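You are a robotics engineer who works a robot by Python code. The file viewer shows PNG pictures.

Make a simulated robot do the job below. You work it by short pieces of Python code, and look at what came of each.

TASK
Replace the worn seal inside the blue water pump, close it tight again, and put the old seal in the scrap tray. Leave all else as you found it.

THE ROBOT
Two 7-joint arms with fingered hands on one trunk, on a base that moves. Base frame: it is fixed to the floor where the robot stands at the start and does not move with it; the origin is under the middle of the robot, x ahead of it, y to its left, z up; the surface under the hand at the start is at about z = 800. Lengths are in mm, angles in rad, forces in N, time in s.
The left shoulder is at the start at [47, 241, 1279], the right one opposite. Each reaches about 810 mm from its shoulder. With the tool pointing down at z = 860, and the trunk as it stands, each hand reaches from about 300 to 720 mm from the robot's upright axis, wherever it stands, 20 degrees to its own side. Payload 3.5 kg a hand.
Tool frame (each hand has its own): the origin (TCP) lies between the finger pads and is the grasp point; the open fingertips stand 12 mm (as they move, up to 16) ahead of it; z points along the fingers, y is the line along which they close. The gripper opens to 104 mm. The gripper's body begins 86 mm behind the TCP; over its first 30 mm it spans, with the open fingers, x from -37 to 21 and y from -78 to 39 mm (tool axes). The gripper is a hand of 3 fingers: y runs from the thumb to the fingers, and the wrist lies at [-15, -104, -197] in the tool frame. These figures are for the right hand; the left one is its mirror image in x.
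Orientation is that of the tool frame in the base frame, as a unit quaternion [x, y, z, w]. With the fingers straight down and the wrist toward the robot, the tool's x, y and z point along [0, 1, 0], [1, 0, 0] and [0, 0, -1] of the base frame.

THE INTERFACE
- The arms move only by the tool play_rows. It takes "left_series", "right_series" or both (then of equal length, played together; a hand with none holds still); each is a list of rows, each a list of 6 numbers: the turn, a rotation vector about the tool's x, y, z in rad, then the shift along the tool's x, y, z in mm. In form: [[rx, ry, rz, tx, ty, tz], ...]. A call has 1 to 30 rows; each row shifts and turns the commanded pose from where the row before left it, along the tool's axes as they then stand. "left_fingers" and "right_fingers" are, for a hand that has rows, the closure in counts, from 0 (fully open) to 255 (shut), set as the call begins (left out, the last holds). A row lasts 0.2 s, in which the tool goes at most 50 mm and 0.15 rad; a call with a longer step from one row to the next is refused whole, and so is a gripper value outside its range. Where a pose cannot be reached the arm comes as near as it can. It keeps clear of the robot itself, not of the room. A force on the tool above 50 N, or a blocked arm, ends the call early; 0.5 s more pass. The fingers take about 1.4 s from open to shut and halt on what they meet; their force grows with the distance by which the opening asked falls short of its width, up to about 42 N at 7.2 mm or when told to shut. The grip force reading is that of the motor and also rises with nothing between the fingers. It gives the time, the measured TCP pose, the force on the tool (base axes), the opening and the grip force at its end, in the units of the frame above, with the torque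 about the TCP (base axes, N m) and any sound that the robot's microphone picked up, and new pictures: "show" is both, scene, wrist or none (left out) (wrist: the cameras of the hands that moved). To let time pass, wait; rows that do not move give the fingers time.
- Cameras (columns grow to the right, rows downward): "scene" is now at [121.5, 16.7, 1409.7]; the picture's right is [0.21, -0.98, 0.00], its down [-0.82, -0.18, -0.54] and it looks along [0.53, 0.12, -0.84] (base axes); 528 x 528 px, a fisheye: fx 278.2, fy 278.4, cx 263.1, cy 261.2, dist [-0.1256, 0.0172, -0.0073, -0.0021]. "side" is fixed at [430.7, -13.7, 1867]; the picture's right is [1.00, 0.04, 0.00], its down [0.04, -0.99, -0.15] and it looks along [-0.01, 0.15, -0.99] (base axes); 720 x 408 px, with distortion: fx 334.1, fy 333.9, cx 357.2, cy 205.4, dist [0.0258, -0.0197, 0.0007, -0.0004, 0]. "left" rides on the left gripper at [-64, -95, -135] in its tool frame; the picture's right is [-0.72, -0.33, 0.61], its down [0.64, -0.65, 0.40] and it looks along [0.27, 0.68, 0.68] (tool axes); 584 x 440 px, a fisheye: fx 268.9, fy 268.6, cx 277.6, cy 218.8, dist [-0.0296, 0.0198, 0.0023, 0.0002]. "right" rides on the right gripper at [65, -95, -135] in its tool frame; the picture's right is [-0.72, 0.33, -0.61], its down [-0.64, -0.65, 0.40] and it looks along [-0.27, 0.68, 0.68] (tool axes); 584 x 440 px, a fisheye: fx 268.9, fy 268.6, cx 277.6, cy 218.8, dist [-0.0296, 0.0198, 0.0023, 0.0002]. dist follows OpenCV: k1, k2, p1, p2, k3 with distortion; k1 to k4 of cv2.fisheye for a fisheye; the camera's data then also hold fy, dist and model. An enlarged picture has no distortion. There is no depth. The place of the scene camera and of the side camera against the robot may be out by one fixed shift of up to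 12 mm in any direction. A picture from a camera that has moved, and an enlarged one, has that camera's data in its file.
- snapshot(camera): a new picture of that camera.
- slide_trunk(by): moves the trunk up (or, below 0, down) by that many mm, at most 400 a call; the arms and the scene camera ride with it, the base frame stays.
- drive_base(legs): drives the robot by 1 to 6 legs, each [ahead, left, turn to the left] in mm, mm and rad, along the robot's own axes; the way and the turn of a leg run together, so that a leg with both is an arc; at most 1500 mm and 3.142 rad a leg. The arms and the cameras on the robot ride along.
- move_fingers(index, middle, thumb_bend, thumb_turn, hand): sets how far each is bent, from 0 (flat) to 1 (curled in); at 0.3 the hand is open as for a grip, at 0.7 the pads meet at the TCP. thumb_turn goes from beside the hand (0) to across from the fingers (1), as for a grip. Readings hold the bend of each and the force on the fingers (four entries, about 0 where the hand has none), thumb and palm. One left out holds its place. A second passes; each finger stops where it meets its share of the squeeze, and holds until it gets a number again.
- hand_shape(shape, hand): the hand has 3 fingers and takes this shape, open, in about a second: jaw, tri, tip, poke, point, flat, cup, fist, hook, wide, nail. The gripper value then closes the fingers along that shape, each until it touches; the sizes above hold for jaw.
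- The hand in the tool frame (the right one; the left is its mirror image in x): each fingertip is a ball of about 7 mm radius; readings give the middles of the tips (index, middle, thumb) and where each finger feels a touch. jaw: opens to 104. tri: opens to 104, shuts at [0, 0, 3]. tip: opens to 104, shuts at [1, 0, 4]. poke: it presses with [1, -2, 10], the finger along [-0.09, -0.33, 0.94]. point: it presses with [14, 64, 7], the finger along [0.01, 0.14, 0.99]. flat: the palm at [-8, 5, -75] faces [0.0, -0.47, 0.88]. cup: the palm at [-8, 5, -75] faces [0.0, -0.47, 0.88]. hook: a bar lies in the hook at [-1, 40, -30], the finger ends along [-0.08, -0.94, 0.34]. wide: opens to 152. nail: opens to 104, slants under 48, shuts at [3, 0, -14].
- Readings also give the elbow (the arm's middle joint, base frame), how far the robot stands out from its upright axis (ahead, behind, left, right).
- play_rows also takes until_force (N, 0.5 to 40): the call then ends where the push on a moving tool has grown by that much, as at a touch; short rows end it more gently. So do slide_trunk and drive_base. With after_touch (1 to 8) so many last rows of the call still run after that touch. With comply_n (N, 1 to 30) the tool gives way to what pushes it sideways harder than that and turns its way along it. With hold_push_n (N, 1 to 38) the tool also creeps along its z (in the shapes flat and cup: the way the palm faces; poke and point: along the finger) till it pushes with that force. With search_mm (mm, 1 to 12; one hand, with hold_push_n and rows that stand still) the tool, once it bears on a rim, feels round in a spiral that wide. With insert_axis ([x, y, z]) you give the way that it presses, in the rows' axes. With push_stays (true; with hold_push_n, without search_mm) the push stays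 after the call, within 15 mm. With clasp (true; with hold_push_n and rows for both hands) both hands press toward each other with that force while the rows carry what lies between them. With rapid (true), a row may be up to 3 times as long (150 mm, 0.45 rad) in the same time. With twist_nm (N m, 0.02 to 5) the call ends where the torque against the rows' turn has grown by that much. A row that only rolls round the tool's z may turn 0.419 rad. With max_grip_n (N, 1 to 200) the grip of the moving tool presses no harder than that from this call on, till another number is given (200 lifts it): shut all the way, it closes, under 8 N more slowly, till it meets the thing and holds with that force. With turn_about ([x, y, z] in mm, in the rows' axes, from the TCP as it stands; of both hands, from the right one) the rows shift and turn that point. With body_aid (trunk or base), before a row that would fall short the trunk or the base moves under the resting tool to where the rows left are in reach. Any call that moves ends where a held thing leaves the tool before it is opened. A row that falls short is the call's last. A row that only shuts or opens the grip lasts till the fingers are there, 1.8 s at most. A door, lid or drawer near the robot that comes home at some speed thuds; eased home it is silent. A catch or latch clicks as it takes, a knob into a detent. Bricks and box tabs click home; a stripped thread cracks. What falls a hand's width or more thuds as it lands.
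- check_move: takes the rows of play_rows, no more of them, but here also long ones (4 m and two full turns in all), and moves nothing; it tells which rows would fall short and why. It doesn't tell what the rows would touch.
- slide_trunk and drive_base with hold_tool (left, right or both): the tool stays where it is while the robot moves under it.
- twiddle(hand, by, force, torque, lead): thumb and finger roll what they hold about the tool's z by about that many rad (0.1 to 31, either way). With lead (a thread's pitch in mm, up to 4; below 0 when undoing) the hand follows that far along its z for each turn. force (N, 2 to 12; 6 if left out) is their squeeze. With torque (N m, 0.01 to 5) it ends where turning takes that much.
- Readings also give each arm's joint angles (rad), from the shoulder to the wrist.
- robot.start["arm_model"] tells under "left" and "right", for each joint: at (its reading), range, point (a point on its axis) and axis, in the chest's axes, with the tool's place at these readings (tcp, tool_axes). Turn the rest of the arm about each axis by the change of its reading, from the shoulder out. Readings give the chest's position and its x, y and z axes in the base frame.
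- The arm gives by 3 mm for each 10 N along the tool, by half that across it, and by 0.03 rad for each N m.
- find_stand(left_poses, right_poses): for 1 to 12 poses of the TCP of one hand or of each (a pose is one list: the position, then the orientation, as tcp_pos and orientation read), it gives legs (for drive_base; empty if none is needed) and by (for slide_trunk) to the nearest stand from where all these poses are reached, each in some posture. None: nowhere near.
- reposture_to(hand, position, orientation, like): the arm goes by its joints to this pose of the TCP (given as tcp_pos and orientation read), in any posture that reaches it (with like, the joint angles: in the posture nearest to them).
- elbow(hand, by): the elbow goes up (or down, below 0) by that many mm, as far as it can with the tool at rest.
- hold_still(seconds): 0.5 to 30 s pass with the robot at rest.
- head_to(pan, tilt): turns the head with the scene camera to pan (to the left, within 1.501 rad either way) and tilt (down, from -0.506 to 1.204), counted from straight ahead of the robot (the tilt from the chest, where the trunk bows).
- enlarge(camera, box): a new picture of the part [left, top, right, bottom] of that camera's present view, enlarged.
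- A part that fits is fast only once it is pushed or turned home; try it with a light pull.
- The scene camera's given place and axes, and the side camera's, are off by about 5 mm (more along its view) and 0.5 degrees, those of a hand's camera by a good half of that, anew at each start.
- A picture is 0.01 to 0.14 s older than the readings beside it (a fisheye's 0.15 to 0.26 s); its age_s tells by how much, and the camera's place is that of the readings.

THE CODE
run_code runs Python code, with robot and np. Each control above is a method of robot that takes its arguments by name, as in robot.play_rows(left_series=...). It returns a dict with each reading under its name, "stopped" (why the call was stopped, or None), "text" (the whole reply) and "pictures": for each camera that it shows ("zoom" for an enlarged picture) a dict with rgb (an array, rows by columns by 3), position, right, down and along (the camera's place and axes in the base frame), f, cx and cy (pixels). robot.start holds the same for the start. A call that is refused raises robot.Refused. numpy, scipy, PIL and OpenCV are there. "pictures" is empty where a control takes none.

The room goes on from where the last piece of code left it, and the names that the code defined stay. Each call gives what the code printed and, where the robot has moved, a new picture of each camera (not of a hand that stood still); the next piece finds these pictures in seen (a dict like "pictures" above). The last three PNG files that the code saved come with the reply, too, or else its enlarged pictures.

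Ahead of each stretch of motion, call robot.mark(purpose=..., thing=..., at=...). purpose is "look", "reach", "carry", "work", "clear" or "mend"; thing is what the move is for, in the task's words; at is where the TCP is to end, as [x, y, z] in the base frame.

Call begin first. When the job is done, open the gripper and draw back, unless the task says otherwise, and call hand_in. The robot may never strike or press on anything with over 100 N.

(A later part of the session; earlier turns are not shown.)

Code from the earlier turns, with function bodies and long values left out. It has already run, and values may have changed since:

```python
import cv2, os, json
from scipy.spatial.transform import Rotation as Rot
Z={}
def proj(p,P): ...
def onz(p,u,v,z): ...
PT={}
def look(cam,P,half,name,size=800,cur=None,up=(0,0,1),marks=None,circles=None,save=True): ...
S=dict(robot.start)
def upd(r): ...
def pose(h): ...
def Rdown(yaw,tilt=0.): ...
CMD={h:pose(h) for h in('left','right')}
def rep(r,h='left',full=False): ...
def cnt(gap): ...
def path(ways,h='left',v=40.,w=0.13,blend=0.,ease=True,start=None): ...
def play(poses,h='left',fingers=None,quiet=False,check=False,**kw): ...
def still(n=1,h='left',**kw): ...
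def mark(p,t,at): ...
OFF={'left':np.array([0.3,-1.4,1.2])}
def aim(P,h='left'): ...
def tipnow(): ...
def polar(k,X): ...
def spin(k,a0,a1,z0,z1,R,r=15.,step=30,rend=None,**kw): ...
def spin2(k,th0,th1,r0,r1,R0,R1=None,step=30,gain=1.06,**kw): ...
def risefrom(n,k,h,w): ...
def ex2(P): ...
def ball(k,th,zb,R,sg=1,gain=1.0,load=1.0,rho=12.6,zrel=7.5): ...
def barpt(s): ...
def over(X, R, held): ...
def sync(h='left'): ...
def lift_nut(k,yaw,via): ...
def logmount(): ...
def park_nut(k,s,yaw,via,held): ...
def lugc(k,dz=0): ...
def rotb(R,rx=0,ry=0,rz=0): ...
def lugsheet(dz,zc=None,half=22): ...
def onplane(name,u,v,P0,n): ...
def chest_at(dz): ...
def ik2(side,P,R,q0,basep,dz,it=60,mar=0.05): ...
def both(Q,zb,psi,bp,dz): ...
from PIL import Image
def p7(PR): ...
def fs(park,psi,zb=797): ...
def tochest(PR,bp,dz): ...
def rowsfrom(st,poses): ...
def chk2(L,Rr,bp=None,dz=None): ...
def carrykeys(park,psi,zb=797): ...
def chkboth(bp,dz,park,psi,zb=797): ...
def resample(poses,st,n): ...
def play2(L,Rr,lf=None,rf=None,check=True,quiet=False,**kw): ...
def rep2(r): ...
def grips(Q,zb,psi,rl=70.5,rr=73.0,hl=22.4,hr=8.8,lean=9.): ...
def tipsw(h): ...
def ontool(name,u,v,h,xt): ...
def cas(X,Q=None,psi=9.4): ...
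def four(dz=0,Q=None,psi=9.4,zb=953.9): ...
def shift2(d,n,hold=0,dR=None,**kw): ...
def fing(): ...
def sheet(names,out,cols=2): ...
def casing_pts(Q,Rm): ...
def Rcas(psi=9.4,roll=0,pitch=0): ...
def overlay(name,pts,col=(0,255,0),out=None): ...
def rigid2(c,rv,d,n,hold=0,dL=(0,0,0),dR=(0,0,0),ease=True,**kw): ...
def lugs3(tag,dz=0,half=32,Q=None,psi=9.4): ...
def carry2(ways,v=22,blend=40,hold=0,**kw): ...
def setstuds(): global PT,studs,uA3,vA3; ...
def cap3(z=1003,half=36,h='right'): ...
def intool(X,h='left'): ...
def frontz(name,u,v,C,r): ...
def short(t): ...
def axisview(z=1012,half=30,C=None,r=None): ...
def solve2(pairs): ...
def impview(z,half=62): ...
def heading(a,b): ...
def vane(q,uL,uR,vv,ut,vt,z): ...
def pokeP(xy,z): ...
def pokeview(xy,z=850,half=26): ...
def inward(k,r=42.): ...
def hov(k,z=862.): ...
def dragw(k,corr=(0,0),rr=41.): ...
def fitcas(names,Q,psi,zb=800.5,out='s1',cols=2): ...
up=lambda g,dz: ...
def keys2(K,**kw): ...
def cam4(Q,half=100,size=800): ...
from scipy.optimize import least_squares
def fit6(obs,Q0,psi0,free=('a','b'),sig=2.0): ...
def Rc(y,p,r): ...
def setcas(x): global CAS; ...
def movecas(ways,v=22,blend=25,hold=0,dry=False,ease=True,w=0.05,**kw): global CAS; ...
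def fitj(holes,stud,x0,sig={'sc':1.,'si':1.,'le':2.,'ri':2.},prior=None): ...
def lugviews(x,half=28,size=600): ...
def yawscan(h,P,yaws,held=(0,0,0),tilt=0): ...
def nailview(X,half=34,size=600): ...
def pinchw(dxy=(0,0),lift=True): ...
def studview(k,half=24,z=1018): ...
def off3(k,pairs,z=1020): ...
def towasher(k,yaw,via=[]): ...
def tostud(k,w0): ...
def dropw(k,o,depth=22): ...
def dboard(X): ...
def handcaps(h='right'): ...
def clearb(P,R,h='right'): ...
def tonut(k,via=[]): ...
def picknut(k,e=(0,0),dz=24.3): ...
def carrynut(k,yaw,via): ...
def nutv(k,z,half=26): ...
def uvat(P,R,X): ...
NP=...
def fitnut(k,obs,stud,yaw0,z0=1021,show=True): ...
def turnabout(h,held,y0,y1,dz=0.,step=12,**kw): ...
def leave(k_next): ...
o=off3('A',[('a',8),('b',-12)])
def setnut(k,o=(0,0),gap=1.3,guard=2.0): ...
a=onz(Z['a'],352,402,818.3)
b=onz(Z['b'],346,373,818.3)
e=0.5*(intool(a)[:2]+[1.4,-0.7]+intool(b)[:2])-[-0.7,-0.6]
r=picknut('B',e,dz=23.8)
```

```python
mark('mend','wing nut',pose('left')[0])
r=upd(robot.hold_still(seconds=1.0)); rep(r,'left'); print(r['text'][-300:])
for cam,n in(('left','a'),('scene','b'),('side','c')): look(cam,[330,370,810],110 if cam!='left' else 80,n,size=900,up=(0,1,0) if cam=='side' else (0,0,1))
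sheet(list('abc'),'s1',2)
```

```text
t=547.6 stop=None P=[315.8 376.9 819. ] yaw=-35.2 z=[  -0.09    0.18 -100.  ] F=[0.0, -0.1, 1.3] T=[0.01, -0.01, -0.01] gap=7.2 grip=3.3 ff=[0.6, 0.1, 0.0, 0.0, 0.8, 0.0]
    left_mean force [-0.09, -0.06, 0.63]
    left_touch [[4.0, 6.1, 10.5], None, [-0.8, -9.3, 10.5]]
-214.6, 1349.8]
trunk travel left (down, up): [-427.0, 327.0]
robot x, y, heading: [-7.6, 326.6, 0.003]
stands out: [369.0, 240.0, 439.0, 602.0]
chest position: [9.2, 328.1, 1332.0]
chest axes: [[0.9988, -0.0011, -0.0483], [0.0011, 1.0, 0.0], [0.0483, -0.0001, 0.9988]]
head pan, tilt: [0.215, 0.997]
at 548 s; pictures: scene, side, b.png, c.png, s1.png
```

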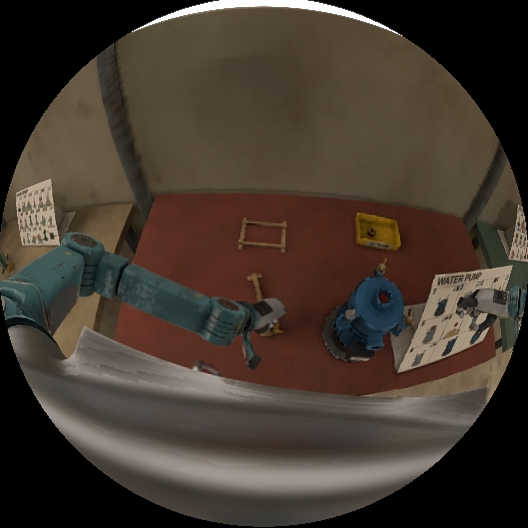

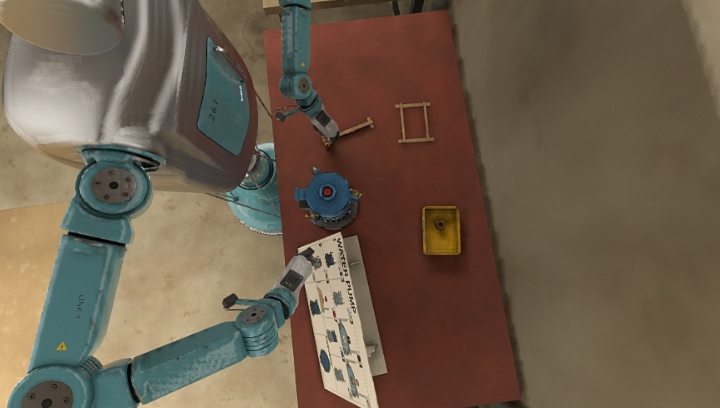

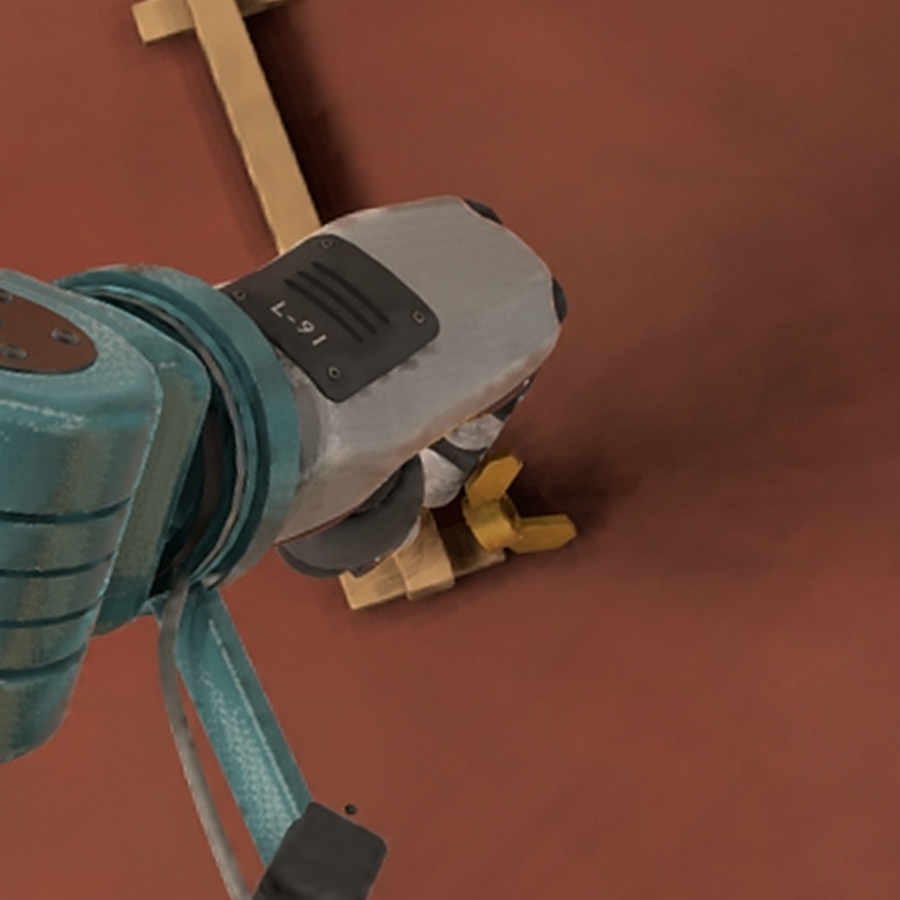

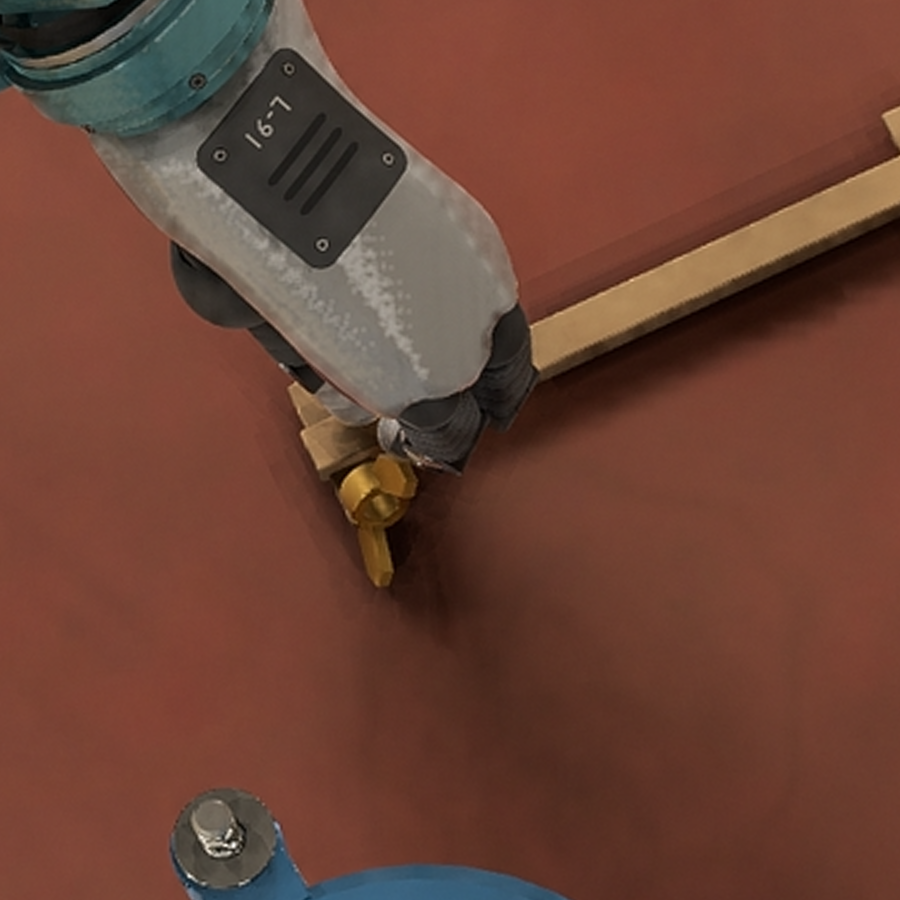

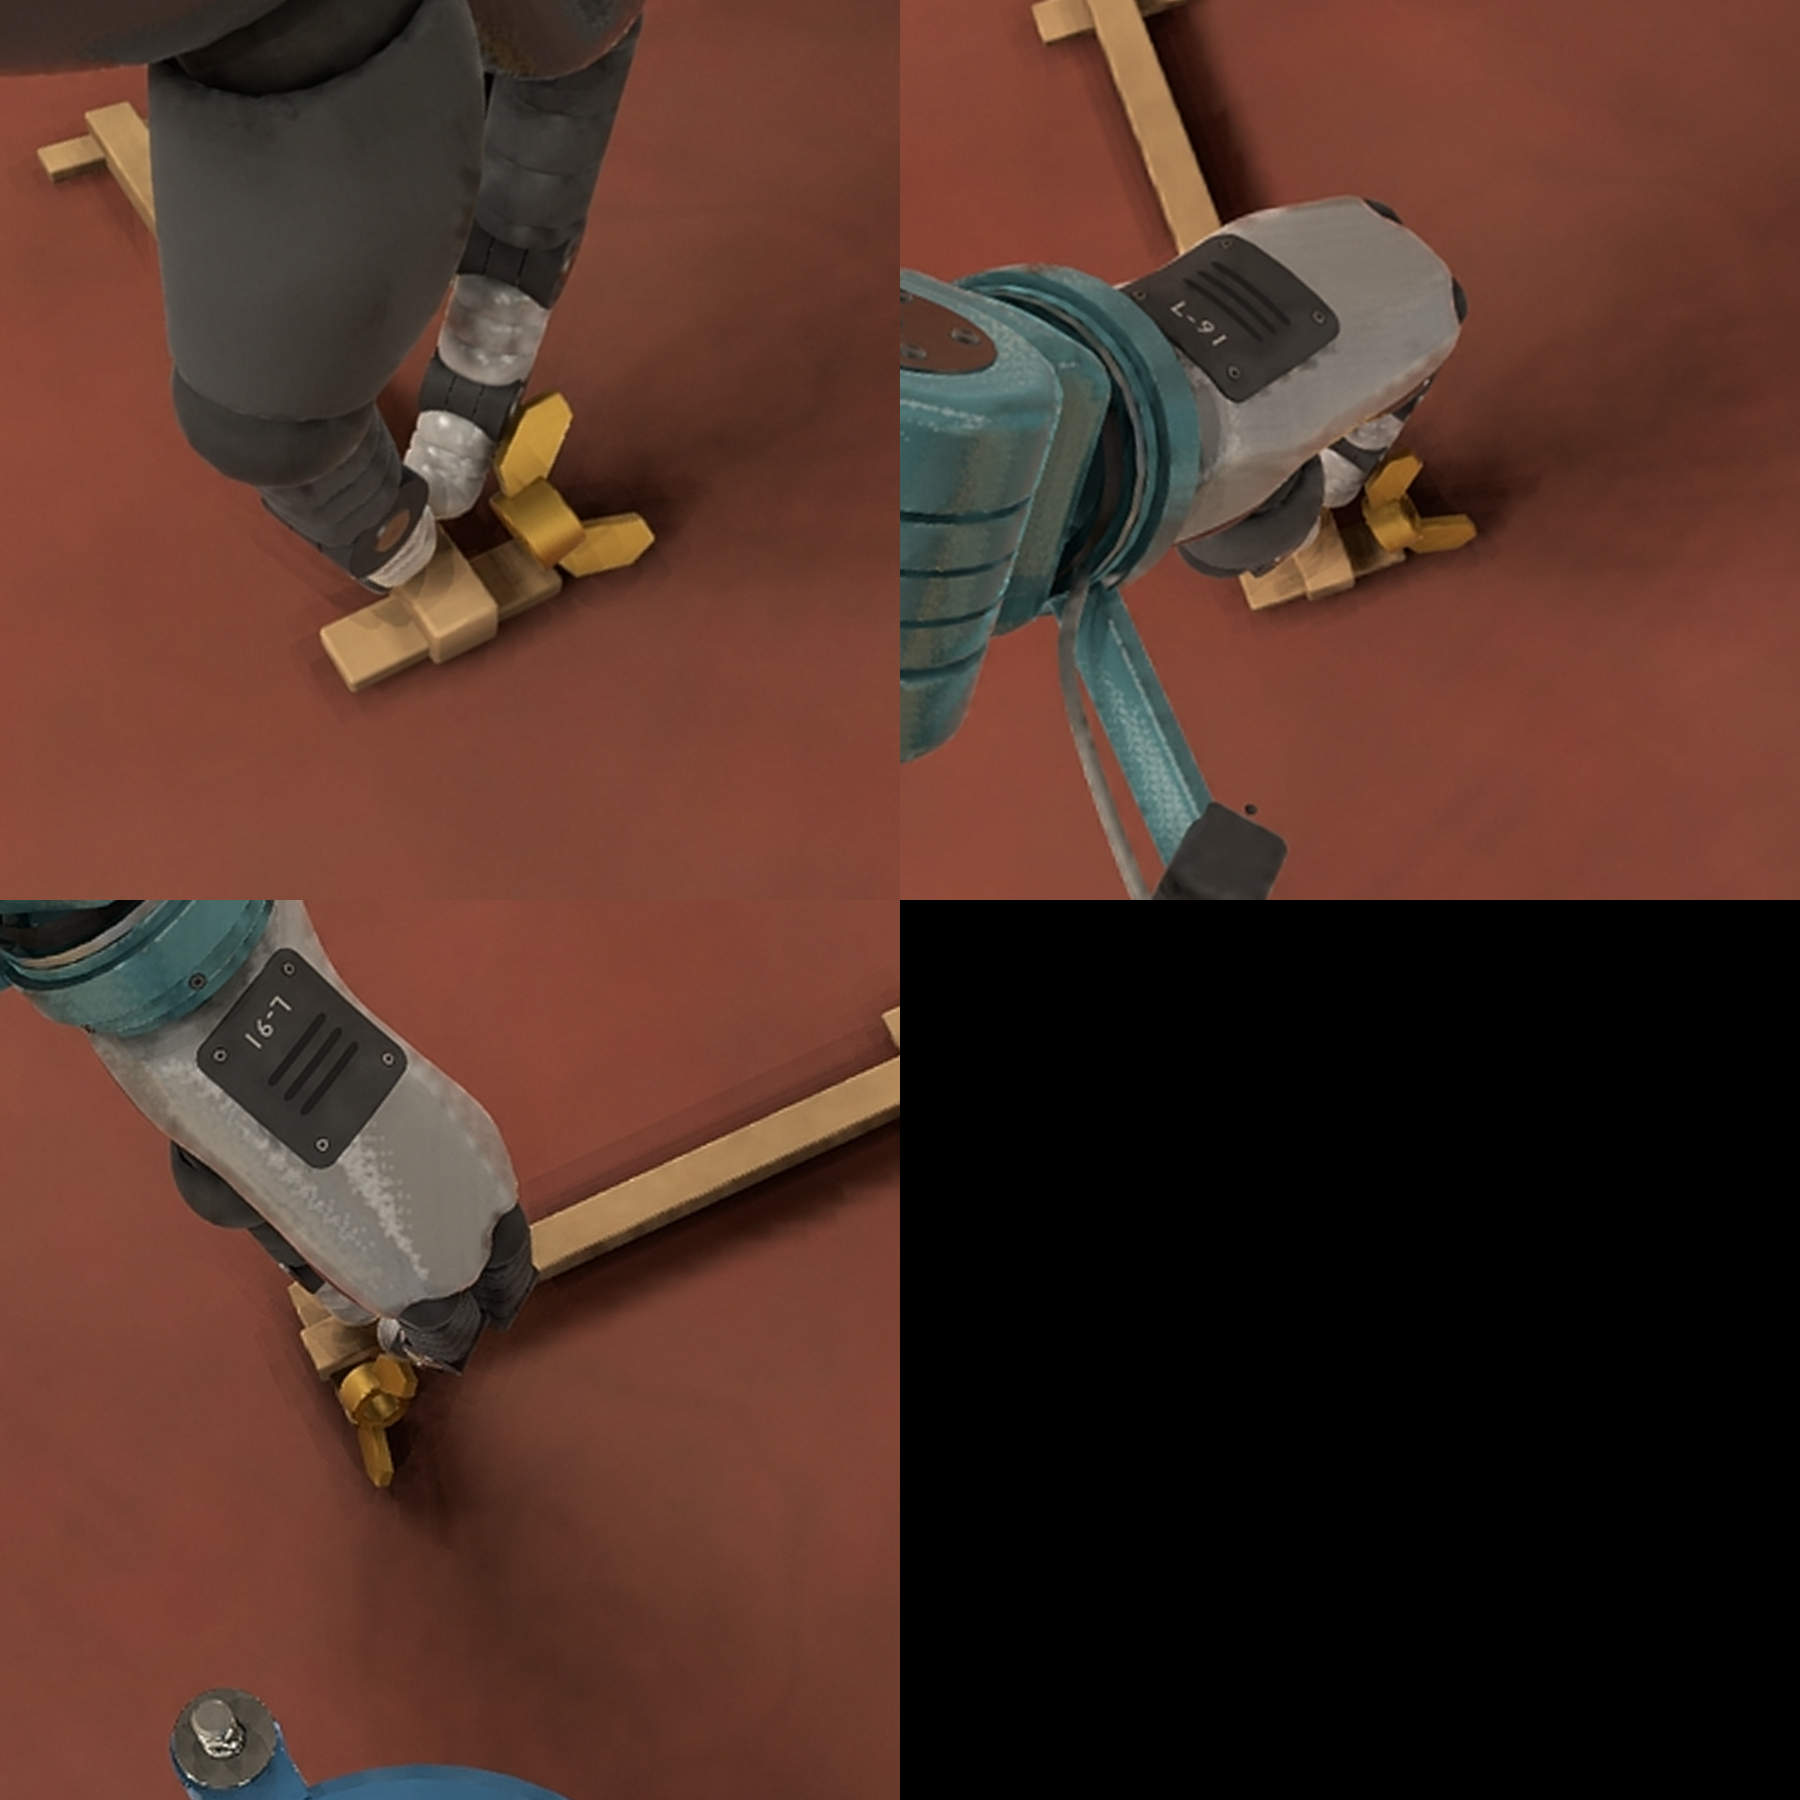

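```python
P0,R0=CMD['left']
mark('mend','wing nut',P0+[0,6,40])
ps=[(P0+d,R0) for d in([0,0.3,3],[0,1.5,10],[0,4,22],[0,6,34],[0,6,40],[0,6,40],[0,6,40])]
r=play(ps,'left',check=True)
XN=np.array([314,356,812.])
for cam,n in(('left','a'),('scene','b'),('side','c'),('right','d')): look(cam,XN,32,n,size=800,up=(0,1,0) if cam=='side' else (0,0,1))
sheet(list('abcd'),'s1',2)
```

```text
t=548.5 stop=stopped in row 3 (left hand): the held thing left the tool; the commanded pose is now the measured one P=[315.1 378.4 824.5] yaw=-35.2 z=[  -0.09    0.18 -100.  ] F=[-0.1, -0.2, -0.4] T=[-0.01, -0.02, 0.02] gap=0.0 grip=4.1 ff=[0.0, 0.0, 0.0, 0.1, 0.1, 0.1]
    left joints allow a turn about the tool's z of: [1.047, -1.92] | stopped in row 3 (left hand): the held thing left the tool; the commanded pose is now the measured one
at 549 s; pictures: scene, left, side, c.png, d.png, s1.png
```

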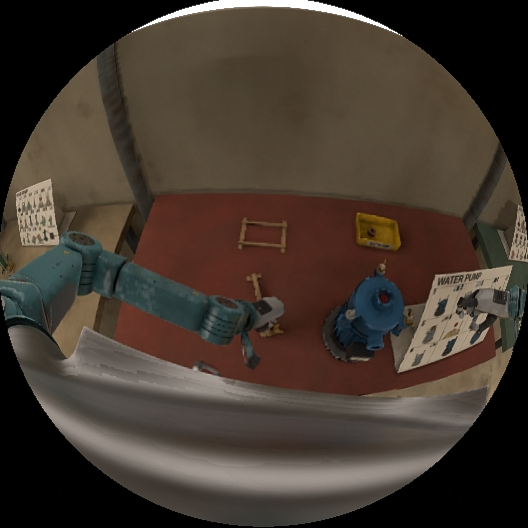

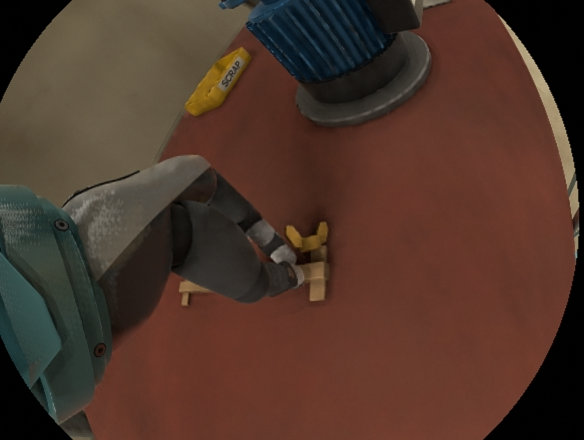

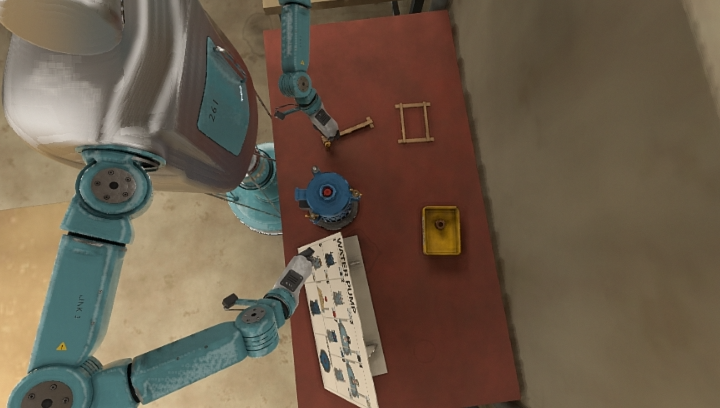

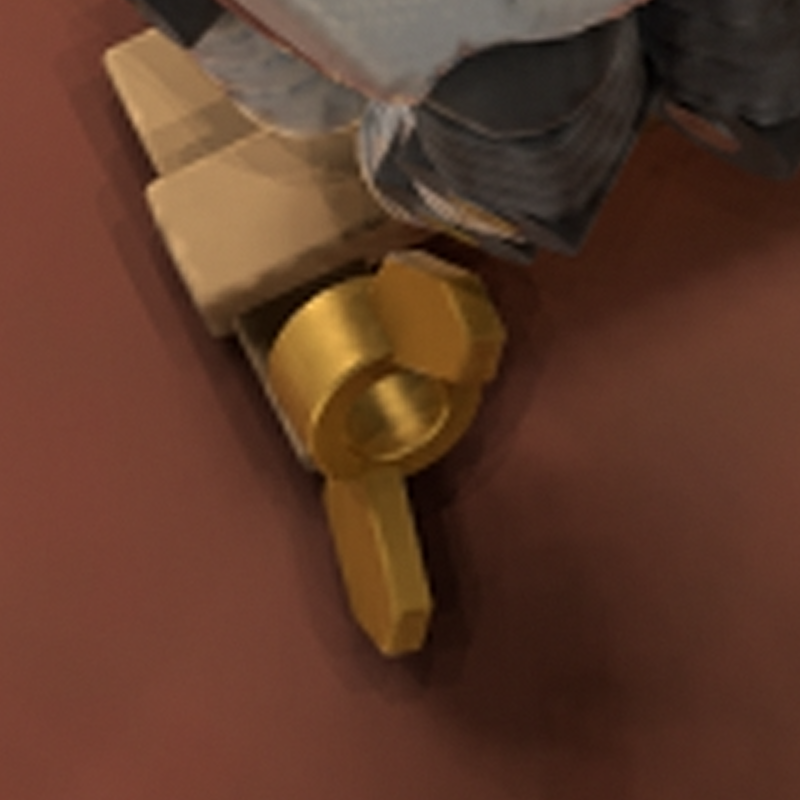

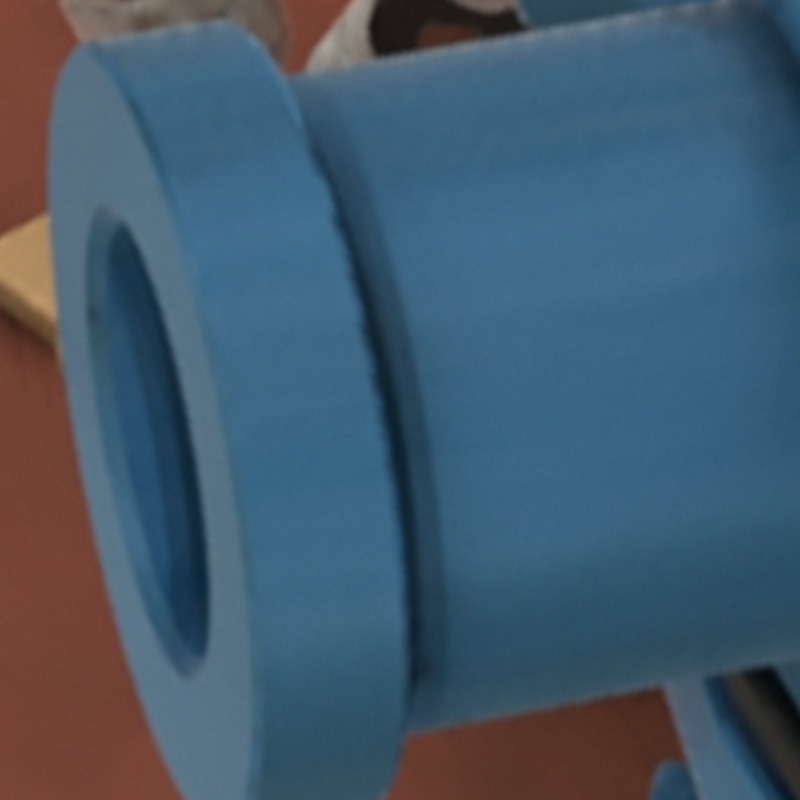

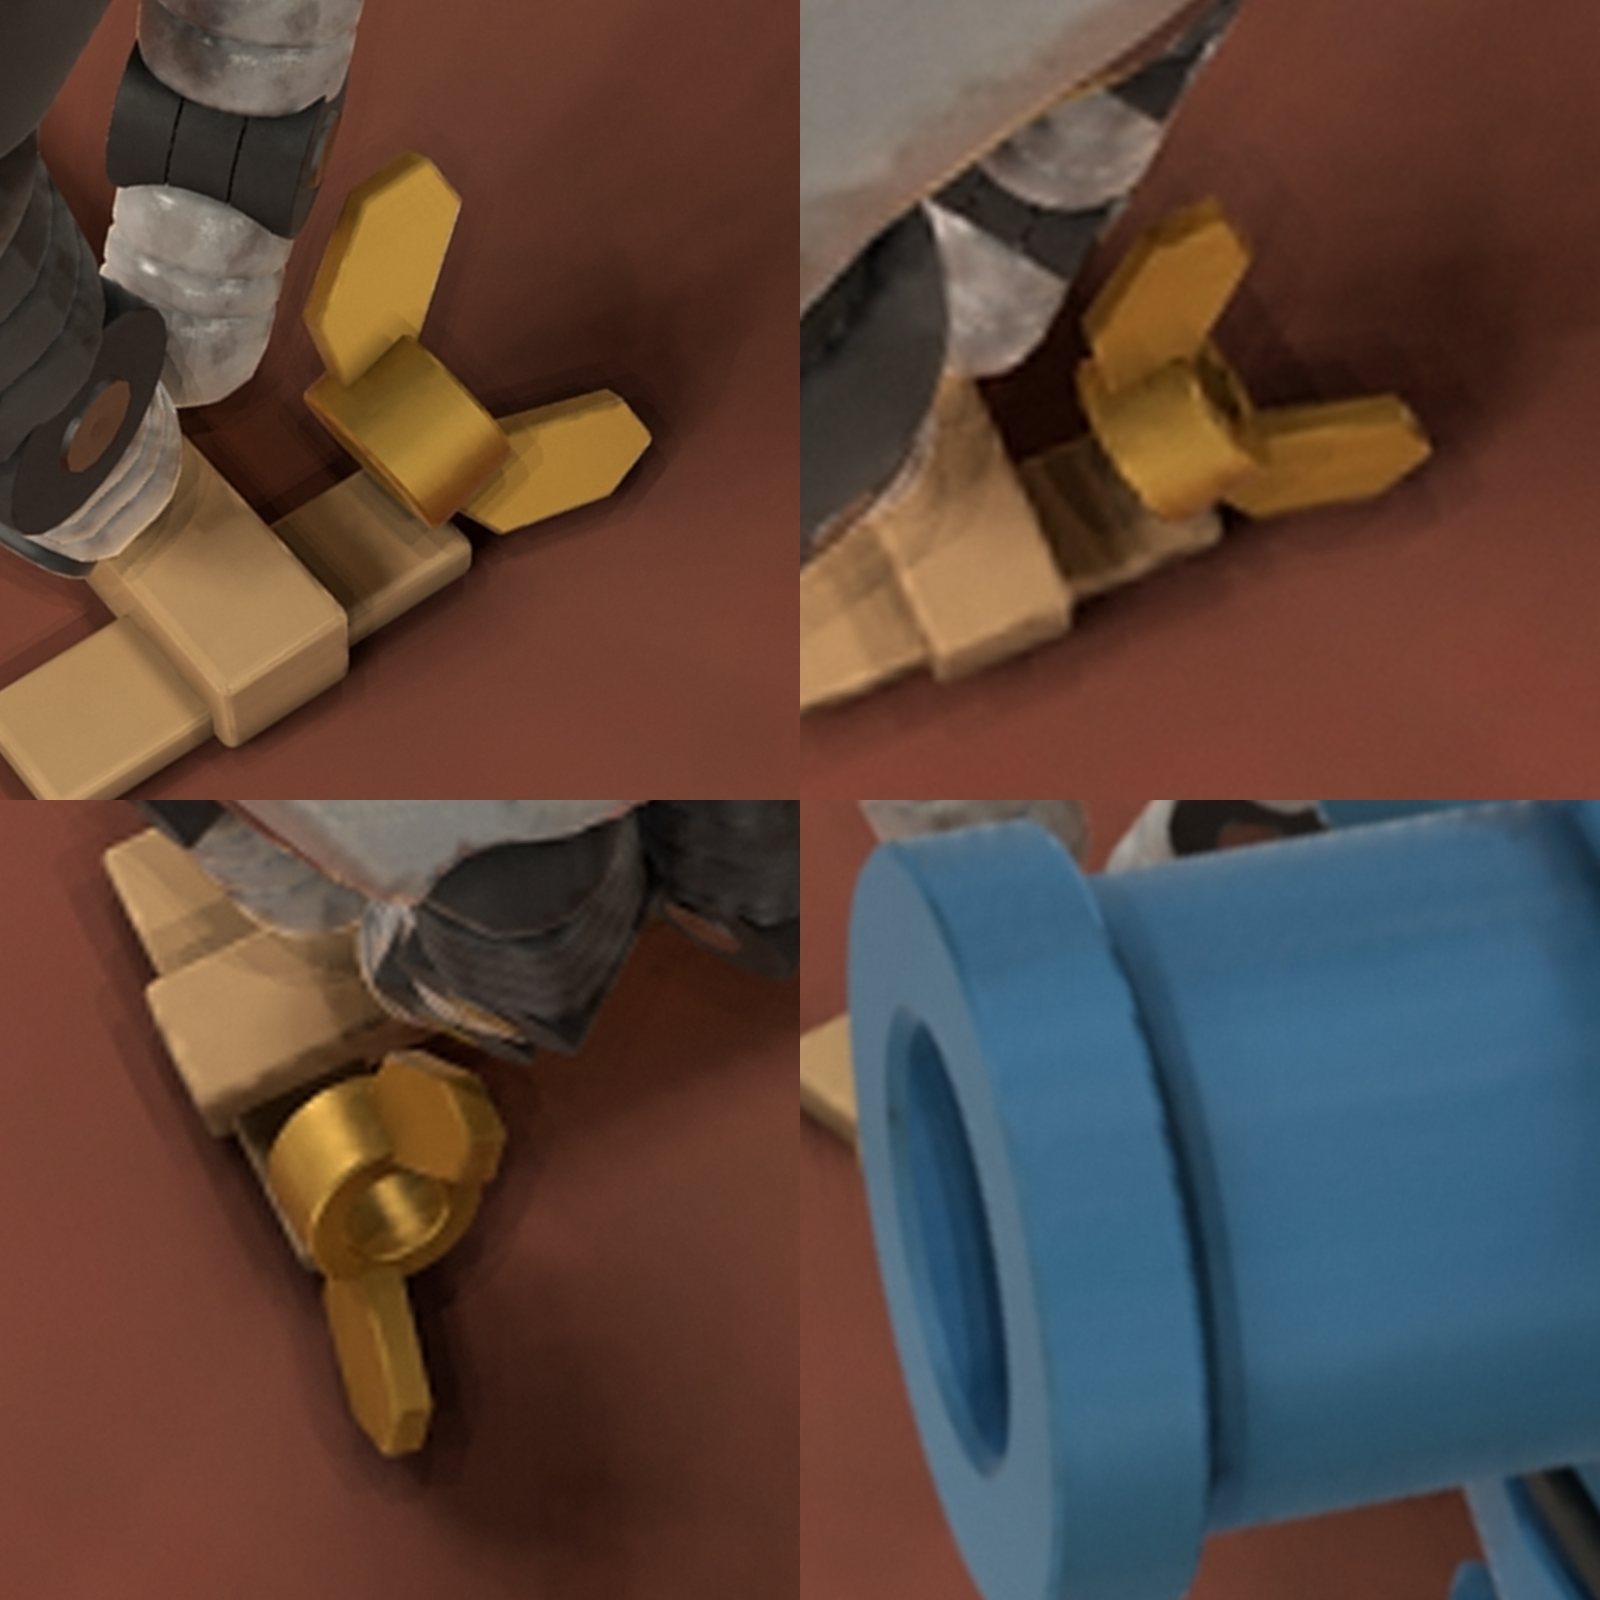

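```python
NP.update(fo=(-17.5,0,14.5),fb=(-12,0,5),bot=(0,0,0))
def fitfree(obs,X0,R0,sig=(1.5,0.7,0.7)):
    names=list(obs)
    def f(x):
        Rm=Rot.from_rotvec(x[3:6]).as_matrix()@R0; e=[]
        for i,n in enumerate(names):
            q=Z[n]; o=x[6+3*i:9+3*i]; s=np.linalg.norm(X0-q['position'])/q['f']
            for key,(u,v) in obs[n].items(): e+=list((proj(q,Rm@NP[key]+x[:3]+o)-[u,v])*s/0.5)
        return np.r_[e,x[6:]/np.repeat(sig[:len(names)],3)]
    s=least_squares(f,np.r_[X0,0,0,0,np.zeros(3*len(names))]); x=s.x; Rm=Rot.from_rotvec(x[3:6]).as_matrix()@R0
    print('bottom',x[:3],'wing axis',Rm[:,0],'normal',Rm[:,1],'axis',Rm[:,2],'rms',np.sqrt(np.mean(s.fun**2)).round(2),'offs',x[6:].round(1))
    t=np.linspace(0,2*np.pi,40,endpoint=False); pts=[np.stack([r*np.cos(t),r*np.sin(t),z+0*t],1) for r,z in((7.3,0),(7.3,9.3),(4.3,9.3))]
    pts+=[np.array(list(NP.values()),float)]; pts=np.vstack(pts)@Rm.T+x[:3]
    for i,n in enumerate(names):
        im=Z[n]['rgb'].copy()
        for u,v in proj(Z[n],pts+x[6+3*i:9+3*i]): cv2.circle(im,(int(round(u)),int(round(v))),2,(0,255,0),-1)
        Image.fromarray(im).save(n+'.png')
    sheet(names,'s1',len(names)); return x[:3],Rm
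R0=Rot.from_euler('x',50,degrees=True).as_matrix()@Rc(90,0,0)
XB,RBn=fitfree({'a':dict(it=(455,196),ot=(420,156),o=(358,194),b=(311,316),fit=(616,394),fot=(648,436),fo=(610,493),fb=(501,531),hub=(460,392),bot=(370,455)),
 'b':dict(it=(448,253),ot=(420,202),o=(358,232),b=(288,323),fit=(598,398),fot=(630,450),fo=(580,490),fb=(455,515)),
 'c':dict(hub=(398,412),it=(472,381),ot=(487,335),o=(465,285),b=(392,256),fit=(420,606),fot=(408,650))},XN,R0)
print('hub centre',XB+RBn@[0,0,4.65])
print('bar near end',onz(Z['c'],148,188,808.8),onz(Z['c'],205,305,808.8),'foot',onz(Z['a'],470,545,804.6),onz(Z['a'],272,527,804.6),onz(Z['a'],347,612,804.6))
```

```text
bottom [309.21 361.85 811.35] wing axis [0.31 0.52 0.8 ] normal [-0.84 -0.25  0.48] axis [ 0.45 -0.82  0.36] rms 1.05 offs [-1.1 -1.8 -0.4  0.1  0.3  0.1  0.2  0.  -0. ]
hub centre [311.3  358.04 813.02]
bar near end [293.25 375.85 808.8 ] [297.93 365.68 808.8 ] foot [304.   352.43 804.6 ] [309.18 367.58 804.6 ] [299.81 363.35 804.6 ]
at 549 s; pictures: a.png, b.png, c.png
```

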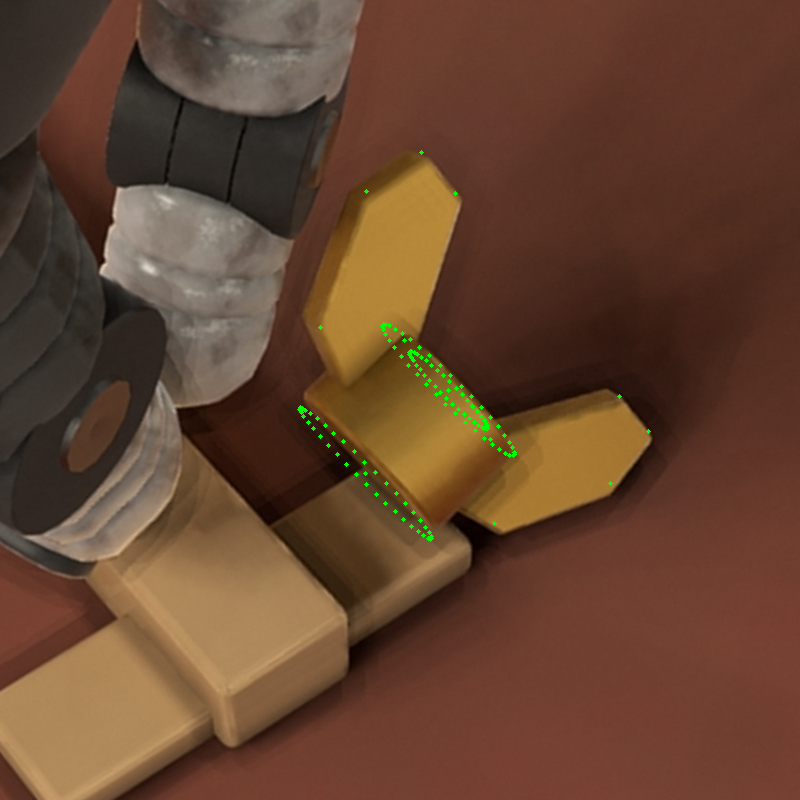

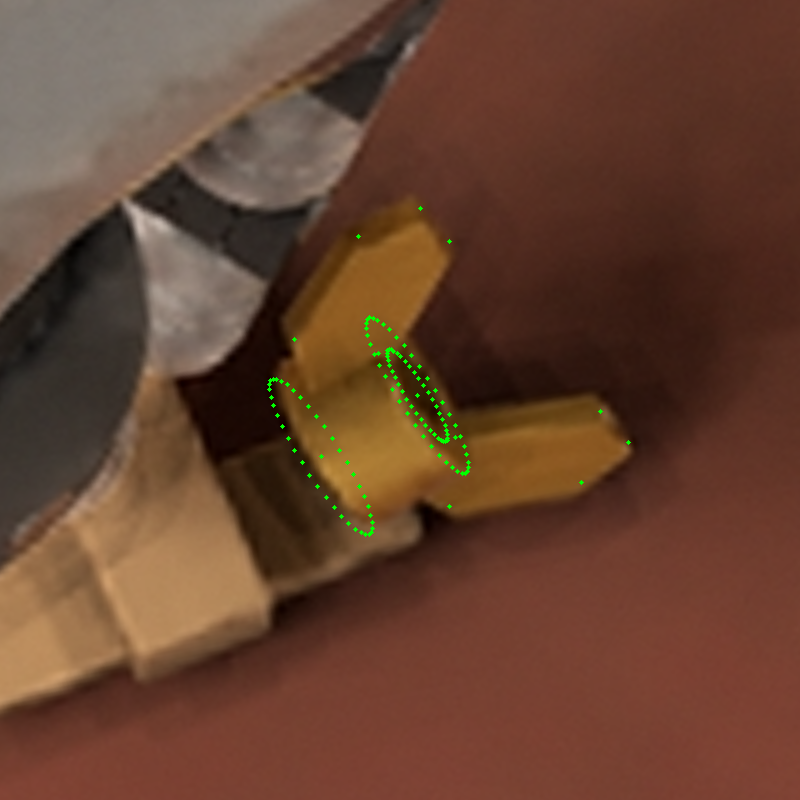

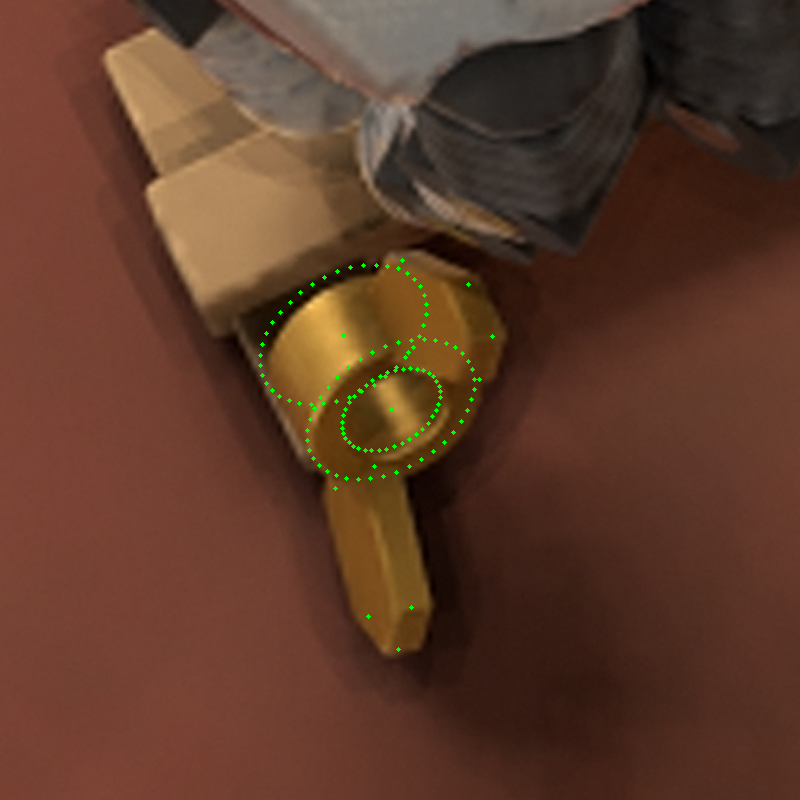

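```python
aN=RBn[:,2]; HC=XB+RBn@[0,0,5.0]; print(HC)
def pinchR(rho,phi,sg=1):
    y=np.cross(aN,[0,0,1.]); y/=np.linalg.norm(y)        # level, heading about -151
    if y[0]>0: y=-y
    n=RBn[:,1]; full=np.arccos(y@n); ax=np.cross(y,n); ax/=np.linalg.norm(ax)
    y=Rot.from_rotvec(ax*np.radians(rho)).apply(y)
    e=np.cross(y,aN); e*=np.sign(e[2])
    z=-(aN*np.cos(np.radians(phi))+e*np.sin(np.radians(phi))); y=y*sg
    return np.stack([np.cross(y,z),y,z],1)
def chk1(h,poses):
    t=robot.check_move(**{h+'_series':rowsfrom(pose(h),poses)})['text'].split('\n')[0]
    return 'OK' if 'every row' in t else t[26:200]
Pn,Rn=pose('left')
for rho in(0,15,31):
    for phi in(25,35,45,55,69):
        R=pinchR(rho,phi); P=HC-R@[0,0,3.3]
        print(rho,phi,'wrist',(P+R@[15,-104,-197]).round(),chk1('left',[(Pn+[0,0,50],Rn),(Pn+[30,0,70],Rdown(-90)),(P-R[:,2]*45,R),(P,R)]))
```

```text
[311.46 357.76 813.14]
0 25 wrist [475. 276. 947.] : row 3, 4 (row 3: the arm is stretched; short by 23.0 mm and 0.401 rad; the last pose is in reach with the trunk moved by -200.0 mm; with body_aid the robot looks for a plac
0 35 wrist [463. 299. 971.] : row 3, 4 (row 3: the arm is stretched; short by 13.0 mm and 0.227 rad; the last pose is in reach with the trunk moved by -150.0 mm; with body_aid the robot looks for a plac
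0 45 wrist [448. 324. 990.] : row 4 (row 4: joint 2 at its end (1 is at the shoulder); short by 23.0 mm and 0.0 rad; the last pose is in reach with the trunk moved by -100.0 mm; with body_aid the robot 
0 55 wrist [ 433.  353. 1004.] OK
0 69 wrist [ 410.  395. 1013.] OK
15 25 wrist [493. 274. 919.] : row 3, 4 (row 3: the arm is stretched; short by 29.0 mm and 0.593 rad; the last pose is in reach with the trunk moved by -250.0 mm; with body_aid the robot looks for a plac
15 35 wrist [488. 300. 942.] : row 3, 4 (row 3: the arm is stretched; short by 20.0 mm and 0.454 rad; the last pose is in reach with the trunk moved by -200.0 mm; with body_aid the robot looks for a plac
15 45 wrist [480. 329. 961.] : row 3, 4 (row 3: the arm is stretched; short by 12.0 mm and 0.262 rad; the last pose is in reach with the trunk moved by -150.0 mm; with body_aid the robot looks for a plac
15 55 wrist [471. 360. 974.] : row 3, 4 (row 3: the arm is stretched; short by 3.0 mm and 0.052 rad; the last pose is in reach with the trunk moved by -100.0 mm; with body_aid the robot looks for a place
15 69 wrist [454. 405. 983.] OK
31 25 wrist [505. 267. 887.] : row 3, 4 (row 3: the arm is stretched; short by 34.0 mm and 0.82 rad; the last pose is in reach with the trunk moved by -250.0 mm; with body_aid the robot looks for a place
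31 35 wrist [508. 296. 907.] : row 3, 4 (row 3: the arm is stretched; short by 27.0 mm and 0.698 rad; the last pose is in reach with the trunk moved by -250.0 mm; with body_aid the robot looks for a plac
31 45 wrist [507. 327. 923.] : row 3, 4 (row 3: the arm is stretched; short by 20.0 mm and 0.541 rad; the last pose is in reach with the trunk moved by -200.0 mm; with body_aid the robot looks for a plac
31 55 wrist [503. 360. 933.] : row 3, 4 (row 3: the arm is stretched; short by 14.0 mm and 0.419 rad; the last pose is in reach with the trunk moved by -200.0 mm; with body_aid the robot looks for a plac
31 69 wrist [493. 408. 939.] : row 3, 4 (row 3: the arm is stretched; short by 8.0 mm and 0.244 rad; the last pose is in reach with the trunk moved by -150.0 mm; with body_aid the robot looks for a place
at 549 s; pictures: scene, side
```

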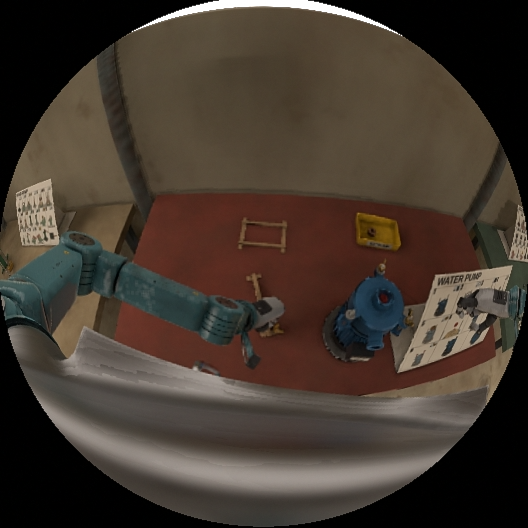

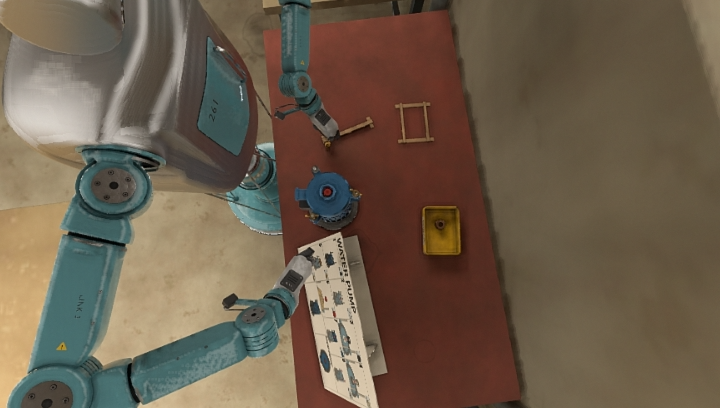

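```python
def studR(yaw,phi): return Rdown(yaw)@Rot.from_euler('y',phi,degrees=True).as_matrix()
for phi in(50,53,55):
    R=pinchR(0,phi); P=HC-R@[0,0,3.3]; at=R.T@aN
    pre=[(Pn+[0,0,50],Rn),(Pn+[30,0,70],Rdown(-90)),(P-R[:,2]*45,R),(P,R)]
    print(phi,at,chk1('left',pre))
for yaw in(-180,-165,-150,-135,-120,-105,-90):
    R2=studR(yaw,55); 
    if (R2@at)[2]<0.99: R2=studR(yaw,-55)
    T=PT['B']+[0,0,-9]-R2@[0,0,3.3]
    print(yaw,(R2@at).round(2),(T+R2@[15,-104,-197]).round(),chk1('left',pre+[(P+[0,0,80],R),(np.array([315,330,1030.]),R2),(T+[0,0,45],R2),(T,R2)]))
```

```text
50 [ 0.77  0.   -0.64] OK
53 [ 0.8  0.  -0.6] OK
55 [ 0.82  0.   -0.57] OK
-180 [-0.  0.  1.] [ 405.  378. 1136.] OK
-165 [-0.  0.  1.] [ 362.  400. 1136.] OK
-150 [-0.  0.  1.] [ 314.  410. 1136.] OK
-135 [-0.  0.  1.] [ 265.  406. 1136.] OK
-120 [-0.  0.  1.] [ 219.  391. 1136.] OK
-105 [-0.  0.  1.] [ 178.  364. 1136.] : row 7, 8 (row 7: the arm would meet the robot's body; short by 60.0 mm and 0.0 rad; the last pose is in reach with the trunk moved by 50.0 mm; with body_aid the robot looks
-90 [-0. -0.  1.] [ 146.  327. 1136.] : row 6, 7, 8 (row 6: the arm would meet the robot's body; short by 9.0 mm and 0.105 rad; the last pose is in reach with the trunk moved by 100.0 mm; with body_aid the robot
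at 549 s; pictures: scene, side
```

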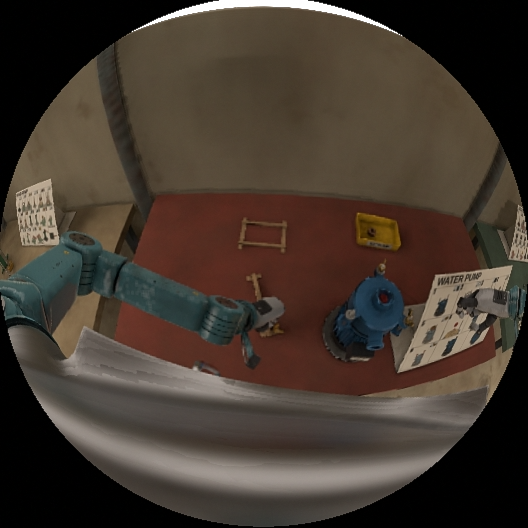

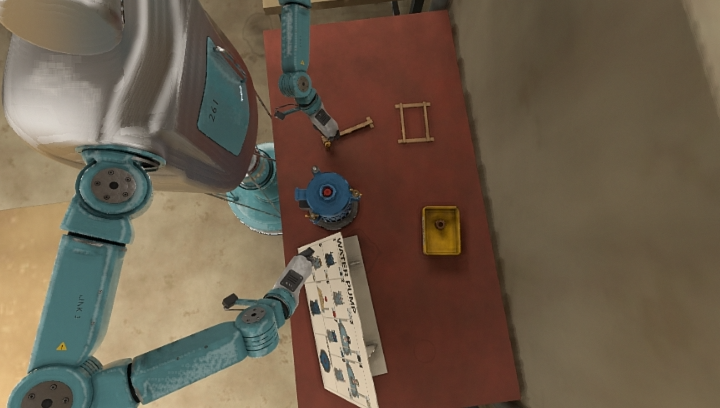

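```python
PHI=52; RG=pinchR(0,PHI); HG=np.array([-0.3,-0.7,3.3]); PG=HC-RG@HG
P0,R0=CMD['left']; OFF['left']=np.array([1.,-0.5,-0.5])
mark('mend','wing nut',PG)
r=play([(P0+d,R0) for d in([0,1,6],[0,3,17],[0,5,30])],'left',quiet=True)
T=aim(PG-RG[:,2]*24)
ps=path([(np.array([325,375,872.]),Rdown(-90)),(aim(PG-RG[:,2]*50),RG),(T,RG)],'left',v=20,w=0.15,blend=10); print(len(ps))
r=play(ps+[ps[-1]]*2,'left',fingers=cnt(30),check=True); print(S['left_fingertips'])
t=[tipsw('left')[i] for i in(0,2)]
for cam,n in(('left','a'),('scene','b'),('side','c')): look(cam,HC+[0,0,8],36,n,size=700,up=(0,1,0) if cam=='side' else (0,0,1),marks=t+[HC])
sheet(list('abc'),'s1',3)
```

```text
17
t=554.1 stop=None P=[312.9 351.5 840.6] yaw=-151.2 z=[-13.98  25.73 -95.62] F=[0.5, -0.2, -1.0] T=[0.0, 0.01, 0.0] gap=30.5 grip=0.0 ff=[0.0, 0.0, 0.0, 0.1, 0.1, 0.0]
    left joints allow a turn about the tool's z of: [0.175, -1.047]
    left_mean force [0.53, 0.0, -0.25]
[[0.4, 22.1, 4.0], [9.2, -3.4, -47.4], [0.2, -23.3, 2.6]]
at 554 s; pictures: scene, left, side, a.png, b.png, c.png
```

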